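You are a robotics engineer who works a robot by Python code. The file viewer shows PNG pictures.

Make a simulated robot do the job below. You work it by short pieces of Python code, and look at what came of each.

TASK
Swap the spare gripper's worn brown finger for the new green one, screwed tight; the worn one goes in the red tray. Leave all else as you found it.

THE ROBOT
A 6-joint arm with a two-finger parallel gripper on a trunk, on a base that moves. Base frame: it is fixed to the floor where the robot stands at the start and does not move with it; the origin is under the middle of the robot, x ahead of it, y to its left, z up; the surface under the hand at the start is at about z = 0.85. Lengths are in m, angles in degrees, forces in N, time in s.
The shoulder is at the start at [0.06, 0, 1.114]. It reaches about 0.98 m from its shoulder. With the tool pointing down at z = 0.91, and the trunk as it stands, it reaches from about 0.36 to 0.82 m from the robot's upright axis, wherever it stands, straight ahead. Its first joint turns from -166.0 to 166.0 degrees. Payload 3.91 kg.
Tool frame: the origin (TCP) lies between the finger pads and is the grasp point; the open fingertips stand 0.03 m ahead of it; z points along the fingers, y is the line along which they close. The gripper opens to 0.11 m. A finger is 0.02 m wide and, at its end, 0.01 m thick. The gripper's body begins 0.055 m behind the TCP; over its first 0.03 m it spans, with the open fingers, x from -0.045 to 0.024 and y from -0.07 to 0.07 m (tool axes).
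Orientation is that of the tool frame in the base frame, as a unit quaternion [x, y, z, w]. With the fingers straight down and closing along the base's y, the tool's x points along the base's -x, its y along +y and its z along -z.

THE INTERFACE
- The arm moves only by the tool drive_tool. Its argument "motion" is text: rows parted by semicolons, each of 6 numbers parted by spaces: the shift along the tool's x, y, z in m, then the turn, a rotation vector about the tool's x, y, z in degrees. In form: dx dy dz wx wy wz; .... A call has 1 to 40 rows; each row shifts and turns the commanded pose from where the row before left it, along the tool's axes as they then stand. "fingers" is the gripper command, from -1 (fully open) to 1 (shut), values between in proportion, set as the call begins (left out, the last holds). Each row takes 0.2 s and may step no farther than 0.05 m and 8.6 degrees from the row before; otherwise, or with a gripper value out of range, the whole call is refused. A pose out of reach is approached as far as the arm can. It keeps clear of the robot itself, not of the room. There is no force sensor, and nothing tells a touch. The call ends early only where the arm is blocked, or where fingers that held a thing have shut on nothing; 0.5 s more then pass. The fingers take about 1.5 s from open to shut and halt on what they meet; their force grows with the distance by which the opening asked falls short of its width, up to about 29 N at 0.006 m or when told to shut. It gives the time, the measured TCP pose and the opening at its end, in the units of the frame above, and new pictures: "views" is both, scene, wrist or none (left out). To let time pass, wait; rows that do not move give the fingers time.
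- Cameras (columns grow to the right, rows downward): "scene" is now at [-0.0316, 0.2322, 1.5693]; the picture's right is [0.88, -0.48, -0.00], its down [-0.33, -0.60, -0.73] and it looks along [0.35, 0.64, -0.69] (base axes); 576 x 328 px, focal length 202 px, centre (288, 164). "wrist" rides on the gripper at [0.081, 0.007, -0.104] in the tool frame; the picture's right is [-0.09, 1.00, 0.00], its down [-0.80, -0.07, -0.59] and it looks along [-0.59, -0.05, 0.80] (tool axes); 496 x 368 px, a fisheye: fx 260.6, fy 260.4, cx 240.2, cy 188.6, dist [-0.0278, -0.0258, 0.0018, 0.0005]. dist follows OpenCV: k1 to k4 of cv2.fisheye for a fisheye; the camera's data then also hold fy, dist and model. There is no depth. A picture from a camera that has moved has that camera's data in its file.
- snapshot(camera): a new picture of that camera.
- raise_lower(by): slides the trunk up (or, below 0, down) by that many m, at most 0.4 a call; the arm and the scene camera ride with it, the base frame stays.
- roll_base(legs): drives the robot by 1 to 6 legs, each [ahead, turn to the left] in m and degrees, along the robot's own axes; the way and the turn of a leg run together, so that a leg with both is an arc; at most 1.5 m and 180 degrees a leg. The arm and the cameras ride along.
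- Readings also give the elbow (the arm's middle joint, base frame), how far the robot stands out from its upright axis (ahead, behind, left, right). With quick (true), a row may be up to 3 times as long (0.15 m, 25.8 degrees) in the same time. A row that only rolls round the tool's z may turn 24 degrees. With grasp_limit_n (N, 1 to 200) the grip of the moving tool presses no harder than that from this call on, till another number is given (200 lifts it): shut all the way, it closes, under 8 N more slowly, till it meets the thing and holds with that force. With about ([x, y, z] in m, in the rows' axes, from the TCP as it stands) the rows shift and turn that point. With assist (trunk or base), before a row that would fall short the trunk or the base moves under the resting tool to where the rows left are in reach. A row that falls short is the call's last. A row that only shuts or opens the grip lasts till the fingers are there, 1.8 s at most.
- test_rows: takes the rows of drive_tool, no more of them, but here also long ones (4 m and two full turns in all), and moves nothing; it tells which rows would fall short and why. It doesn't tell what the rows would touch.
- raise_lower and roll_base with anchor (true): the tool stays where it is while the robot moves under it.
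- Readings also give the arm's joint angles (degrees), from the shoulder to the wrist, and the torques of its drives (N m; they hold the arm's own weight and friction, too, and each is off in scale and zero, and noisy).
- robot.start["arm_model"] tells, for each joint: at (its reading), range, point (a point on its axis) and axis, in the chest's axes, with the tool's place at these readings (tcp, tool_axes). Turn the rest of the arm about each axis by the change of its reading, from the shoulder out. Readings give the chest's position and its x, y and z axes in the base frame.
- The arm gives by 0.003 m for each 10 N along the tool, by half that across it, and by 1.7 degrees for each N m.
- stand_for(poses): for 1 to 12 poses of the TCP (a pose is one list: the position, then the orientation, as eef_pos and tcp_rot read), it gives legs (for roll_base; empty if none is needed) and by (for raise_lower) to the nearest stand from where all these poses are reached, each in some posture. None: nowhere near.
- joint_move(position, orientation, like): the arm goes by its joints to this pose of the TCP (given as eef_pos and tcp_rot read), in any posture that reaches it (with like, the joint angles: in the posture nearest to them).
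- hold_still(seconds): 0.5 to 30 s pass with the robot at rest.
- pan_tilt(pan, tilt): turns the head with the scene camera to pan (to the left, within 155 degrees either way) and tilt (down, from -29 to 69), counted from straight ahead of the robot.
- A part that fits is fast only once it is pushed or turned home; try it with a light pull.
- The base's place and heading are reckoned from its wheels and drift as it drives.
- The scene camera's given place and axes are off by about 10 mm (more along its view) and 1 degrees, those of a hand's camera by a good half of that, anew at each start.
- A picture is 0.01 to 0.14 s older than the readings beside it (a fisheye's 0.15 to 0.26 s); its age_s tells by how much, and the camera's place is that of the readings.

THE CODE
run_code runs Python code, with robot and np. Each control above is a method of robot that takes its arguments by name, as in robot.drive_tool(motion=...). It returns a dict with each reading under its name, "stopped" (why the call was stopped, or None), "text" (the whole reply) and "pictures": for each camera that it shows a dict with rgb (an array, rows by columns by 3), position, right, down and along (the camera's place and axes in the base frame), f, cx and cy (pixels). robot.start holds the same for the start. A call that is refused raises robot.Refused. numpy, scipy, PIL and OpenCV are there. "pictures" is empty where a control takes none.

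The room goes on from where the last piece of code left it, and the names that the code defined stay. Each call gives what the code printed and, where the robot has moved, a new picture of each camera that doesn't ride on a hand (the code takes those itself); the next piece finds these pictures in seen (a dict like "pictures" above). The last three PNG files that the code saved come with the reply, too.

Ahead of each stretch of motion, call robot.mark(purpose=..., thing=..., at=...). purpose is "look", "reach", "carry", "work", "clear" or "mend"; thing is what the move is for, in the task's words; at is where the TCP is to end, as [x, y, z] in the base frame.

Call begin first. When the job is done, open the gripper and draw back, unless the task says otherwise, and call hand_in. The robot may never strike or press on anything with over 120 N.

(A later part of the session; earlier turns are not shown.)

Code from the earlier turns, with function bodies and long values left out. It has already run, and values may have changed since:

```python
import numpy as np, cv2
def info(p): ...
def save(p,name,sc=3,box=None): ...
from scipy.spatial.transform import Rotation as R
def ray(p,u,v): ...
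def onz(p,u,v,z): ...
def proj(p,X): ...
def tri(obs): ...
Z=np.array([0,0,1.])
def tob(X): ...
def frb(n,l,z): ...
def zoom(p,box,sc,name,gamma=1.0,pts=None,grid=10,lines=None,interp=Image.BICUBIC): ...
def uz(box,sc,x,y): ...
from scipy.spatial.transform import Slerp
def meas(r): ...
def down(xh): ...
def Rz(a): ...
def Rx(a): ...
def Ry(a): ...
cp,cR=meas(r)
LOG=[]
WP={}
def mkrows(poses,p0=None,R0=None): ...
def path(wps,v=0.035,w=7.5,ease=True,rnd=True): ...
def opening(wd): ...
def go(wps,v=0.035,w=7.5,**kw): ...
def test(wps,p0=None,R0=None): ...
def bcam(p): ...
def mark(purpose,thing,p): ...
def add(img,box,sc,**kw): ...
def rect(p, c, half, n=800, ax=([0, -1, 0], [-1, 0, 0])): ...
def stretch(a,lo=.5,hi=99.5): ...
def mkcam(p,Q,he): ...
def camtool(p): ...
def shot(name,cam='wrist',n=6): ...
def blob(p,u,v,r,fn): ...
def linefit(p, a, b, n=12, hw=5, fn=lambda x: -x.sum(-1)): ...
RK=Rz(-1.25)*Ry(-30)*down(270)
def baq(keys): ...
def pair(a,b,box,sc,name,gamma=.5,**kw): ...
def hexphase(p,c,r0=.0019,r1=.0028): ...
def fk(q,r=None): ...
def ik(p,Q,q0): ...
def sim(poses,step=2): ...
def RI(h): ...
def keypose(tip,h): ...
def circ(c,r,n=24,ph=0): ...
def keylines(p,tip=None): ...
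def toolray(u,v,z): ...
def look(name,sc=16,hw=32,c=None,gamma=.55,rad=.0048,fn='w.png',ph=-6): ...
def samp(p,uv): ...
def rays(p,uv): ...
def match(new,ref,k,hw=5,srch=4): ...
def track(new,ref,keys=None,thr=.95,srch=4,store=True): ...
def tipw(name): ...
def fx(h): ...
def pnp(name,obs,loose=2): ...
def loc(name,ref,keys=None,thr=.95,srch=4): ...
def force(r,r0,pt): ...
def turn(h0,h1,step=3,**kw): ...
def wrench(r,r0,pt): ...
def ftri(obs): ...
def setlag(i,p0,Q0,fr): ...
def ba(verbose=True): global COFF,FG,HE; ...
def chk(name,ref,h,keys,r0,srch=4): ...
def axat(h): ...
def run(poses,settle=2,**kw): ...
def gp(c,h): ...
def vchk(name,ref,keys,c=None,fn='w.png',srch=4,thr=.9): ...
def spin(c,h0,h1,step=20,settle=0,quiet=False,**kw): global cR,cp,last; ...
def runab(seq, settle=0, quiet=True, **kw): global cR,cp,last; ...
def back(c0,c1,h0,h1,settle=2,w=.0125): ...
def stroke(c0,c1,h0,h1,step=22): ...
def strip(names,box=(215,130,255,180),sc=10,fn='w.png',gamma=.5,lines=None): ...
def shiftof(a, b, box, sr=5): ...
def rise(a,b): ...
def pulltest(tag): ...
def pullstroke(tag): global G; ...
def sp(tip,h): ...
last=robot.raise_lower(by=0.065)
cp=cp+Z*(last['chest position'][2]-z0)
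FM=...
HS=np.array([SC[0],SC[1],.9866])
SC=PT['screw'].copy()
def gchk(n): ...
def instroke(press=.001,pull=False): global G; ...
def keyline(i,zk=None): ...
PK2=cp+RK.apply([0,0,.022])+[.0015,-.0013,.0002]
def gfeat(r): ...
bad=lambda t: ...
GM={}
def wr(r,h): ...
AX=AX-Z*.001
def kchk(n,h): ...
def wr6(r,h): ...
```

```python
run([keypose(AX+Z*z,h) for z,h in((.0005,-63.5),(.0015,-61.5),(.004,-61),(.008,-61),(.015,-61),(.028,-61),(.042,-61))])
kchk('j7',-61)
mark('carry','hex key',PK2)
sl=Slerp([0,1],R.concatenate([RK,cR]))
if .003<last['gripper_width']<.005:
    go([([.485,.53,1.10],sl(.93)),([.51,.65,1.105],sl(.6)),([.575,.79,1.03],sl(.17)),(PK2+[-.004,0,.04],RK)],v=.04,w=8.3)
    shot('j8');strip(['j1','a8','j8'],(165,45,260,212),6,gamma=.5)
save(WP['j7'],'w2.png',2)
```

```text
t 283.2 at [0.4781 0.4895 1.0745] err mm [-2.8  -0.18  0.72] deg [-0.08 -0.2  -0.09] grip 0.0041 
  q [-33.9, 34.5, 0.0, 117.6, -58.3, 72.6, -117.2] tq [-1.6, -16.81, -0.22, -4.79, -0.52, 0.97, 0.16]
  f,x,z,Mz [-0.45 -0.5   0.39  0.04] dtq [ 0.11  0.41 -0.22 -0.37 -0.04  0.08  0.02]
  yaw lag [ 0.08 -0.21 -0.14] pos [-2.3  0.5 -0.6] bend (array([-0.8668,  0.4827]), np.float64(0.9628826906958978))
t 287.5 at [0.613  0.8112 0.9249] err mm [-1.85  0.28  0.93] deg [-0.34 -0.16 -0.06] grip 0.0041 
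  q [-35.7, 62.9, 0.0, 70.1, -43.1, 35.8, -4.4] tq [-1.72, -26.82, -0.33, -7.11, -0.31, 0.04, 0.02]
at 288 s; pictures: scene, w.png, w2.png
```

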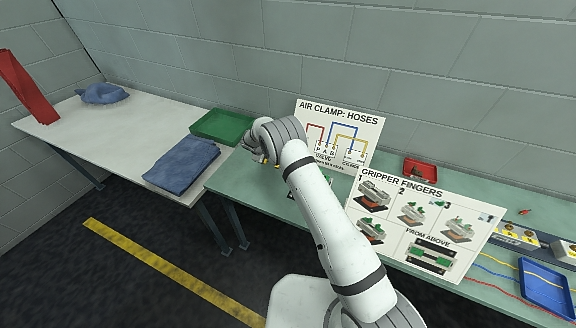

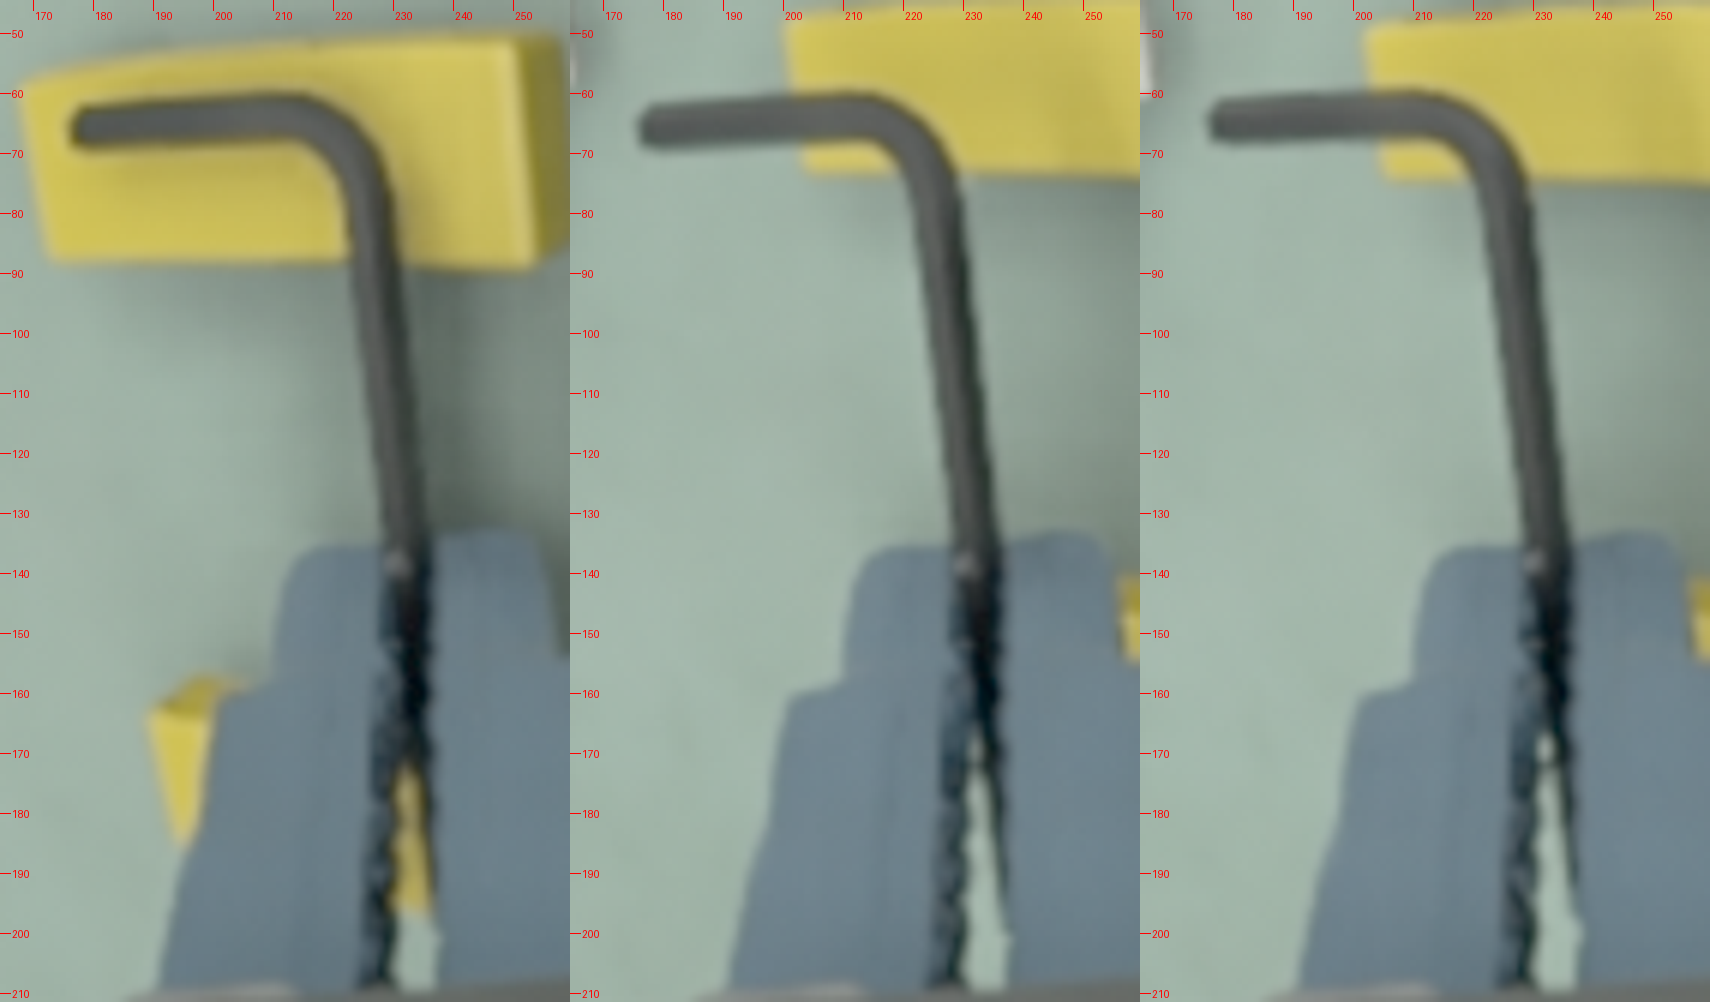

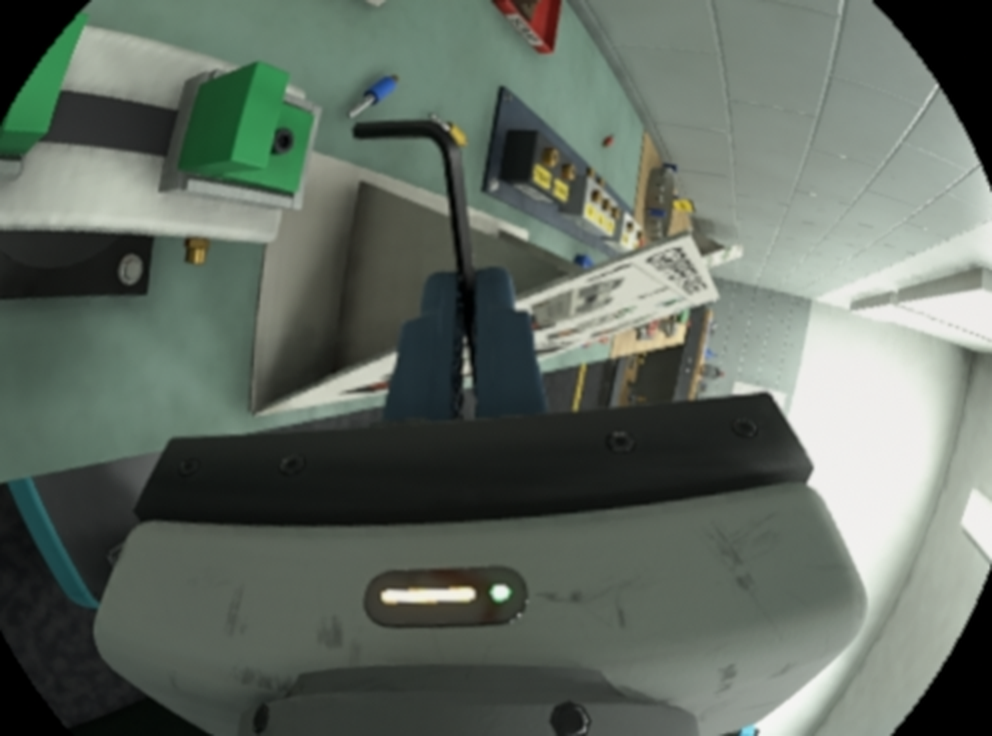

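```python
RK3=RK*Ry(-2.8);kp=np.array([0,0,.0235])
PK3=PK2+RK.apply(kp)-RK3.apply(kp)+[-.0005,0,.0008]
mark('carry','hex key',PK3)
run([(PK3+[-.003,0,.028],RK*Ry(-1.5)),(PK3+[-.0015,0,.014],RK3),(PK3+[-.0005,0,.005],RK3),(PK3+[0,0,.0015],RK3),(PK3,RK3)],settle=0)
endp=np.array([.45,.56,1.20])
mark('clear','hex key',endp)
run([(cp,cR)],settle=0,fingers=opening(.0085))
run([(cp-RK3.apply([0,0,d]),RK3) for d in(.003,.01,.025,.045)])
shot('k0');save(WP['k0'],'w.png',2)
```

```text
t 289.0 at [0.6144 0.8109 0.8851] err mm [-3.96  1.1   0.36] deg [-0.21  0.13  0.08] grip 0.0041 
  q [-34.9, 66.1, 0.0, 70.4, -46.5, 30.0, -0.9] tq [-1.99, -26.7, -0.42, -6.72, -0.29, -0.07, 0.14]
t 289.5 at [0.6143 0.8113 0.8847] err mm [-4.04  1.45 -0.04] deg [-0.21  0.13  0.08] grip 0.0084 
  q [-34.9, 66.2, 0.0, 70.3, -46.6, 30.1, -0.9] tq [-1.46, -26.21, -0.38, -7.04, -0.22, -0.09, 0.04]
t 290.9 at [0.5924 0.8084 0.9241] err mm [-3.41  0.33  0.43] deg [-0.21  0.13  0.08] grip 0.0084 
  q [-36.3, 60.1, 0.0, 76.6, -46.9, 30.6, 0.6] tq [-1.34, -25.29, -0.26, -7.21, -0.23, 0.1, 0.03]
at 291 s; pictures: scene, w.png
```

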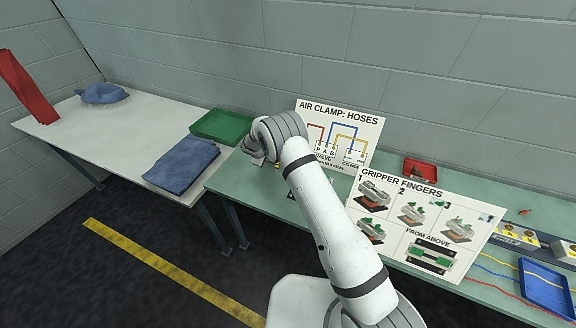

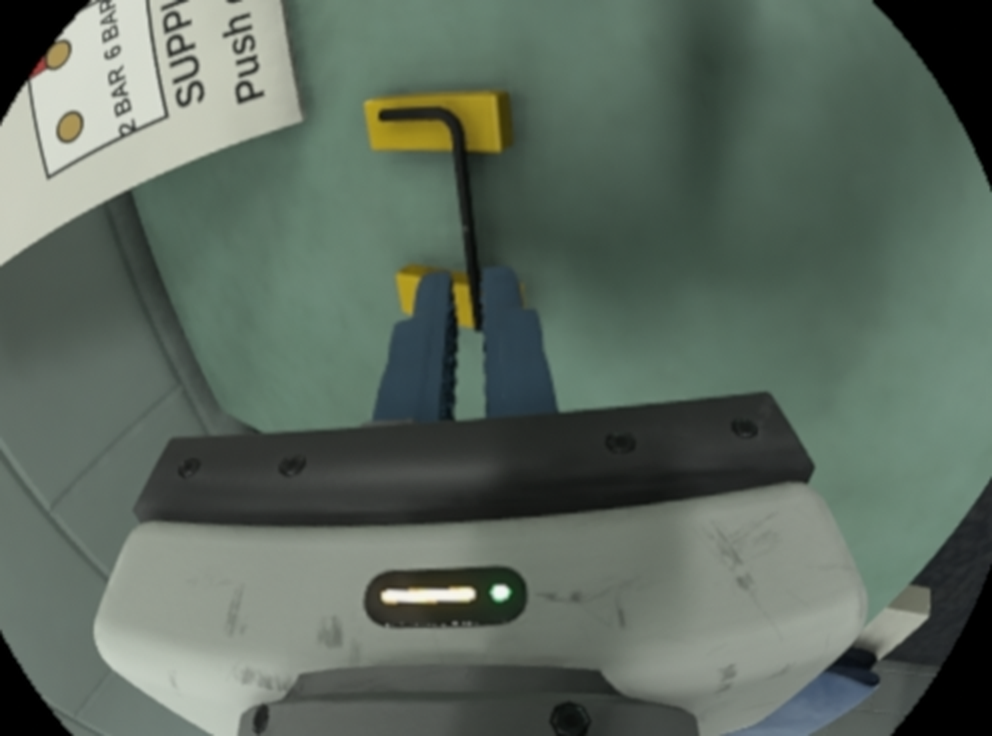

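```python
endp=np.array([.47,.60,1.17]);RE=down(215)
sl=Slerp([0,1],R.concatenate([cR,RE]))
mark('clear','hex key',endp)
go([([.55,.79,1.03],sl(.15)),([.50,.70,1.13],sl(.6)),(endp,RE)],v=.04,fingers=-1)
shot('k1');save(WP['k1'],'w.png',2.5)
loc('k1','g8',['plF','plL','gtFI','gtBI','gtBO','gfBO','slotF','screwg'],thr=.9)
Q=down(179.1);pts=HS+Q.apply(list(FM.values()))
u,v=proj(WP['k1'],[.538,.56,.99])[0].astype(int)
zoom(WP['k1'],(u-80,max(0,v-65),u+80,v+65),8,'w2.png',.7,pts=proj(WP['k1'],np.r_[pts,[SC]]))
s=shot('s9','scene');zoom(s,(235,85,576,328),4,'w3.png',.9,grid=0)
```

```text
t 293.9 at [0.466  0.6003 1.1707] err mm [-4.04  0.29  0.7 ] deg [-0.1  -0.13  0.08] grip 0.1093 
  q [-23.8, 17.6, 0.0, 105.9, -0.1, 56.6, 4.3] tq [-1.8, -14.19, -0.33, -7.93, -0.05, 0.07, 0.08]
plF [0.8 0.7] 0.996 | plL [-0.   0.3] 0.993 | gtFI [3.3 2.1] 0.864 | gtBI [1.5 2. ] 0.916 | gtBO [0.1 0.9] 0.983 | gfBO [-0.1  0.8] 0.898 | slotF [-0.2  0.3] 0.964 | screwg [0.3 0.9] 0.89 | 
pnp -cmd [-3.15 -0.48  0.15] [-0.1  -0.06  0.04] rms px 0.7 5
at 294 s; pictures: scene, w.png, w2.png, w3.png
```

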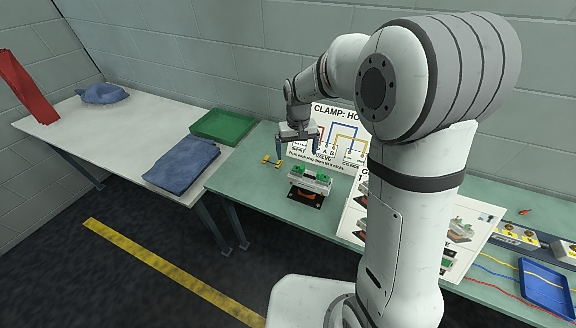

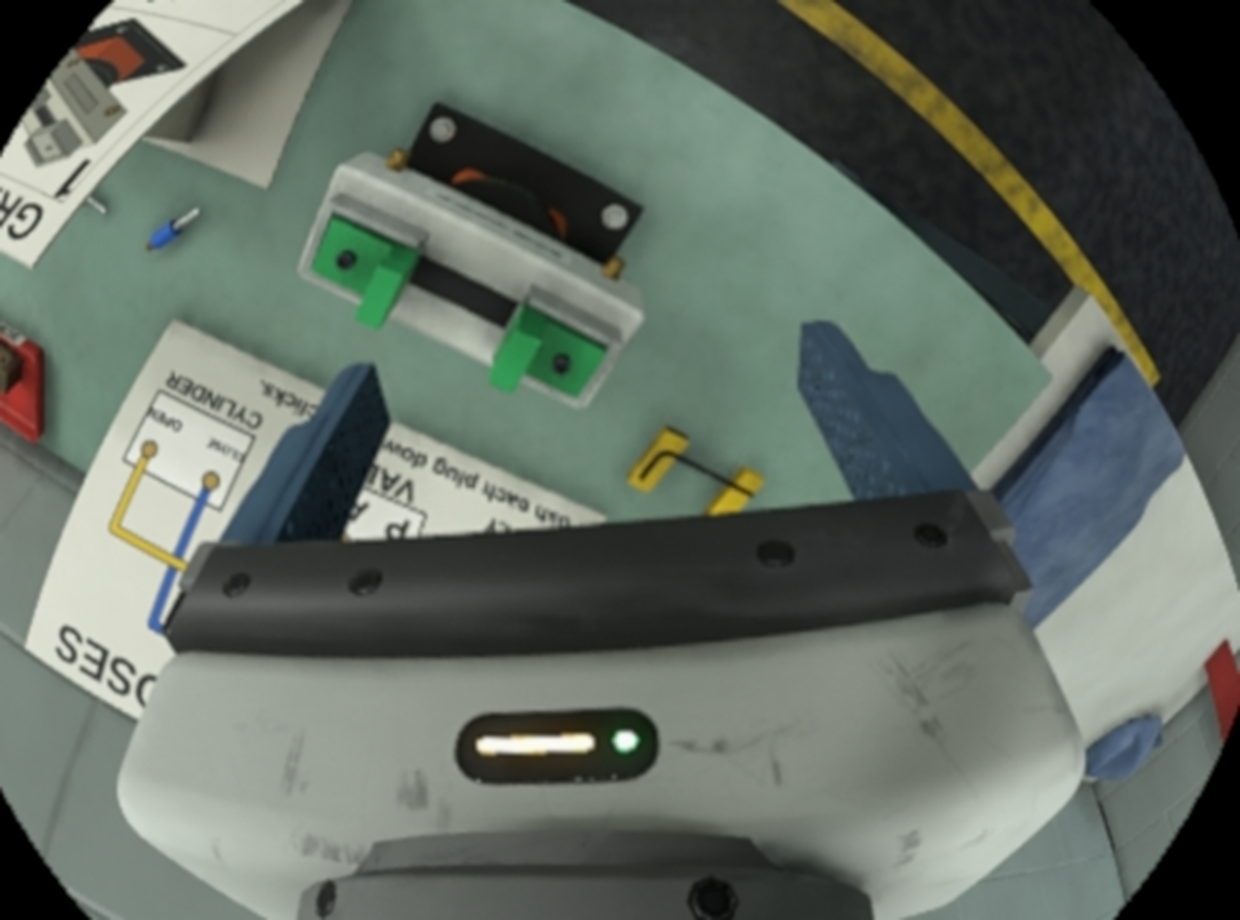

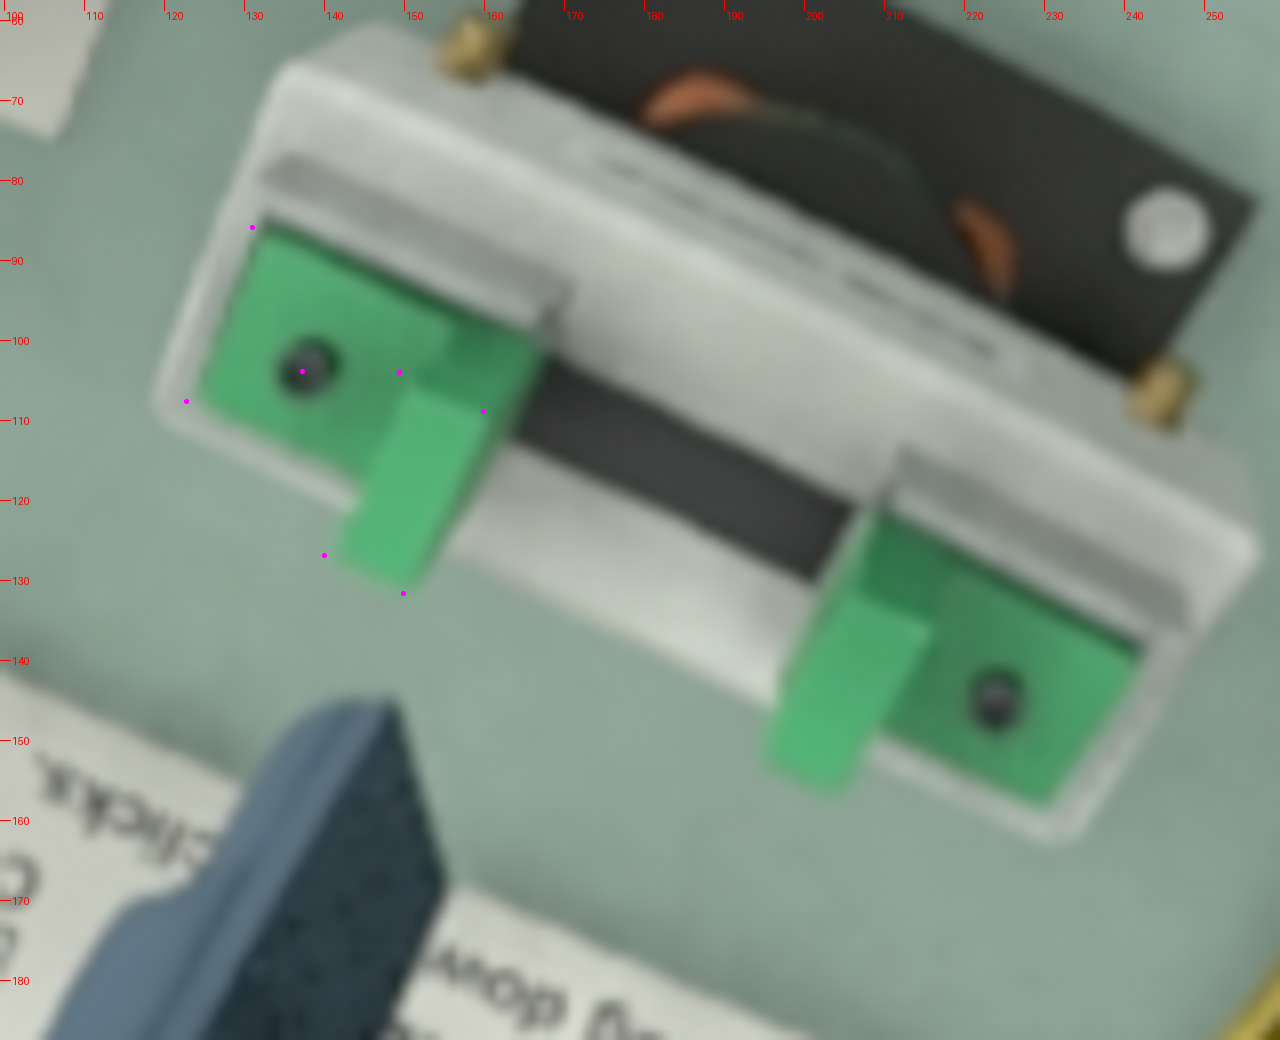

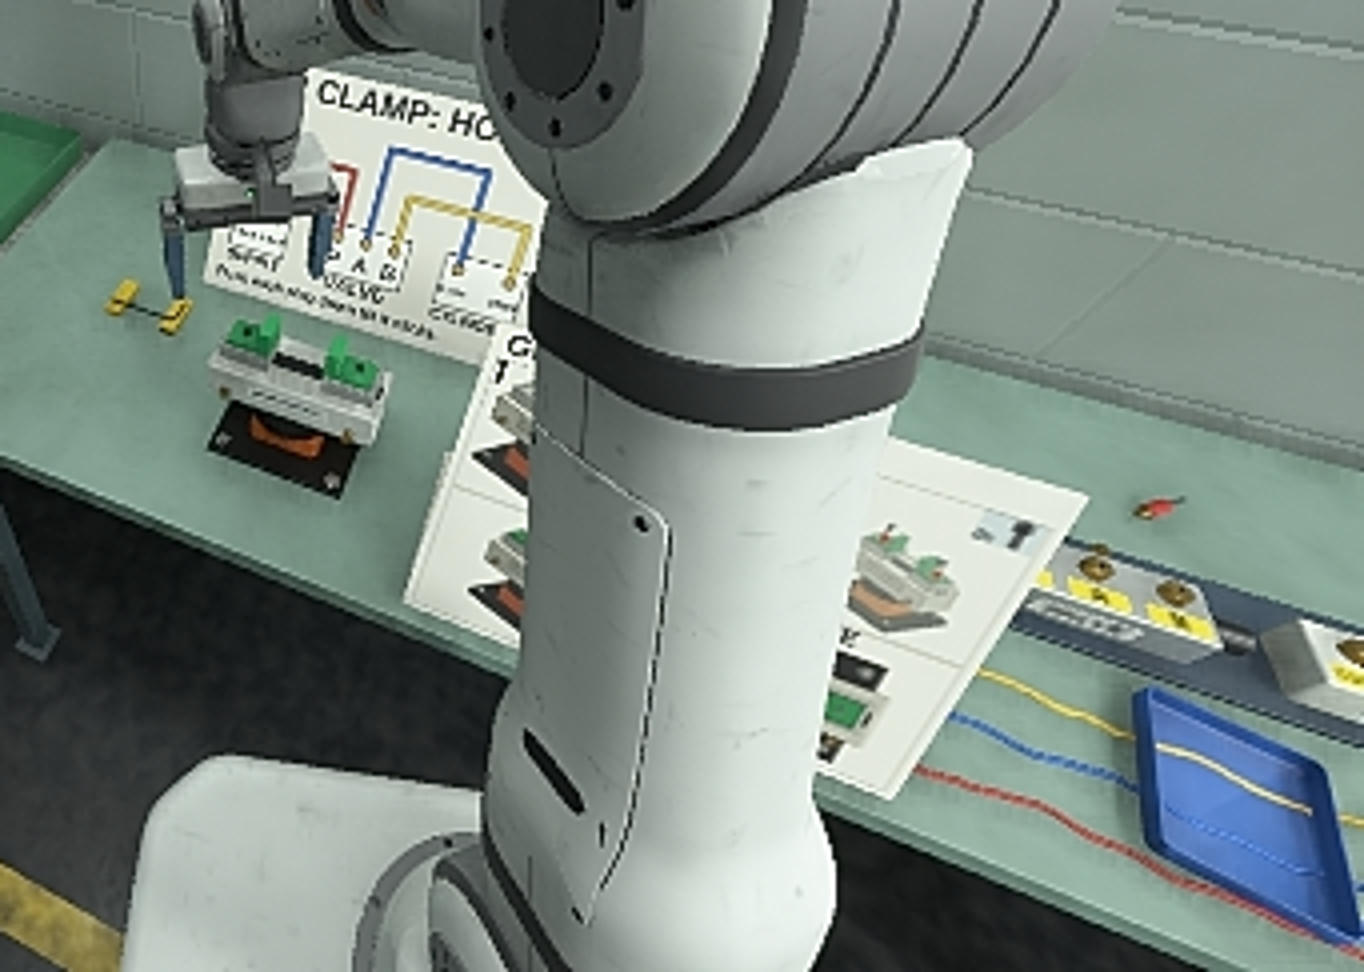

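Request:
hand_in()

```text
Handed in.
```

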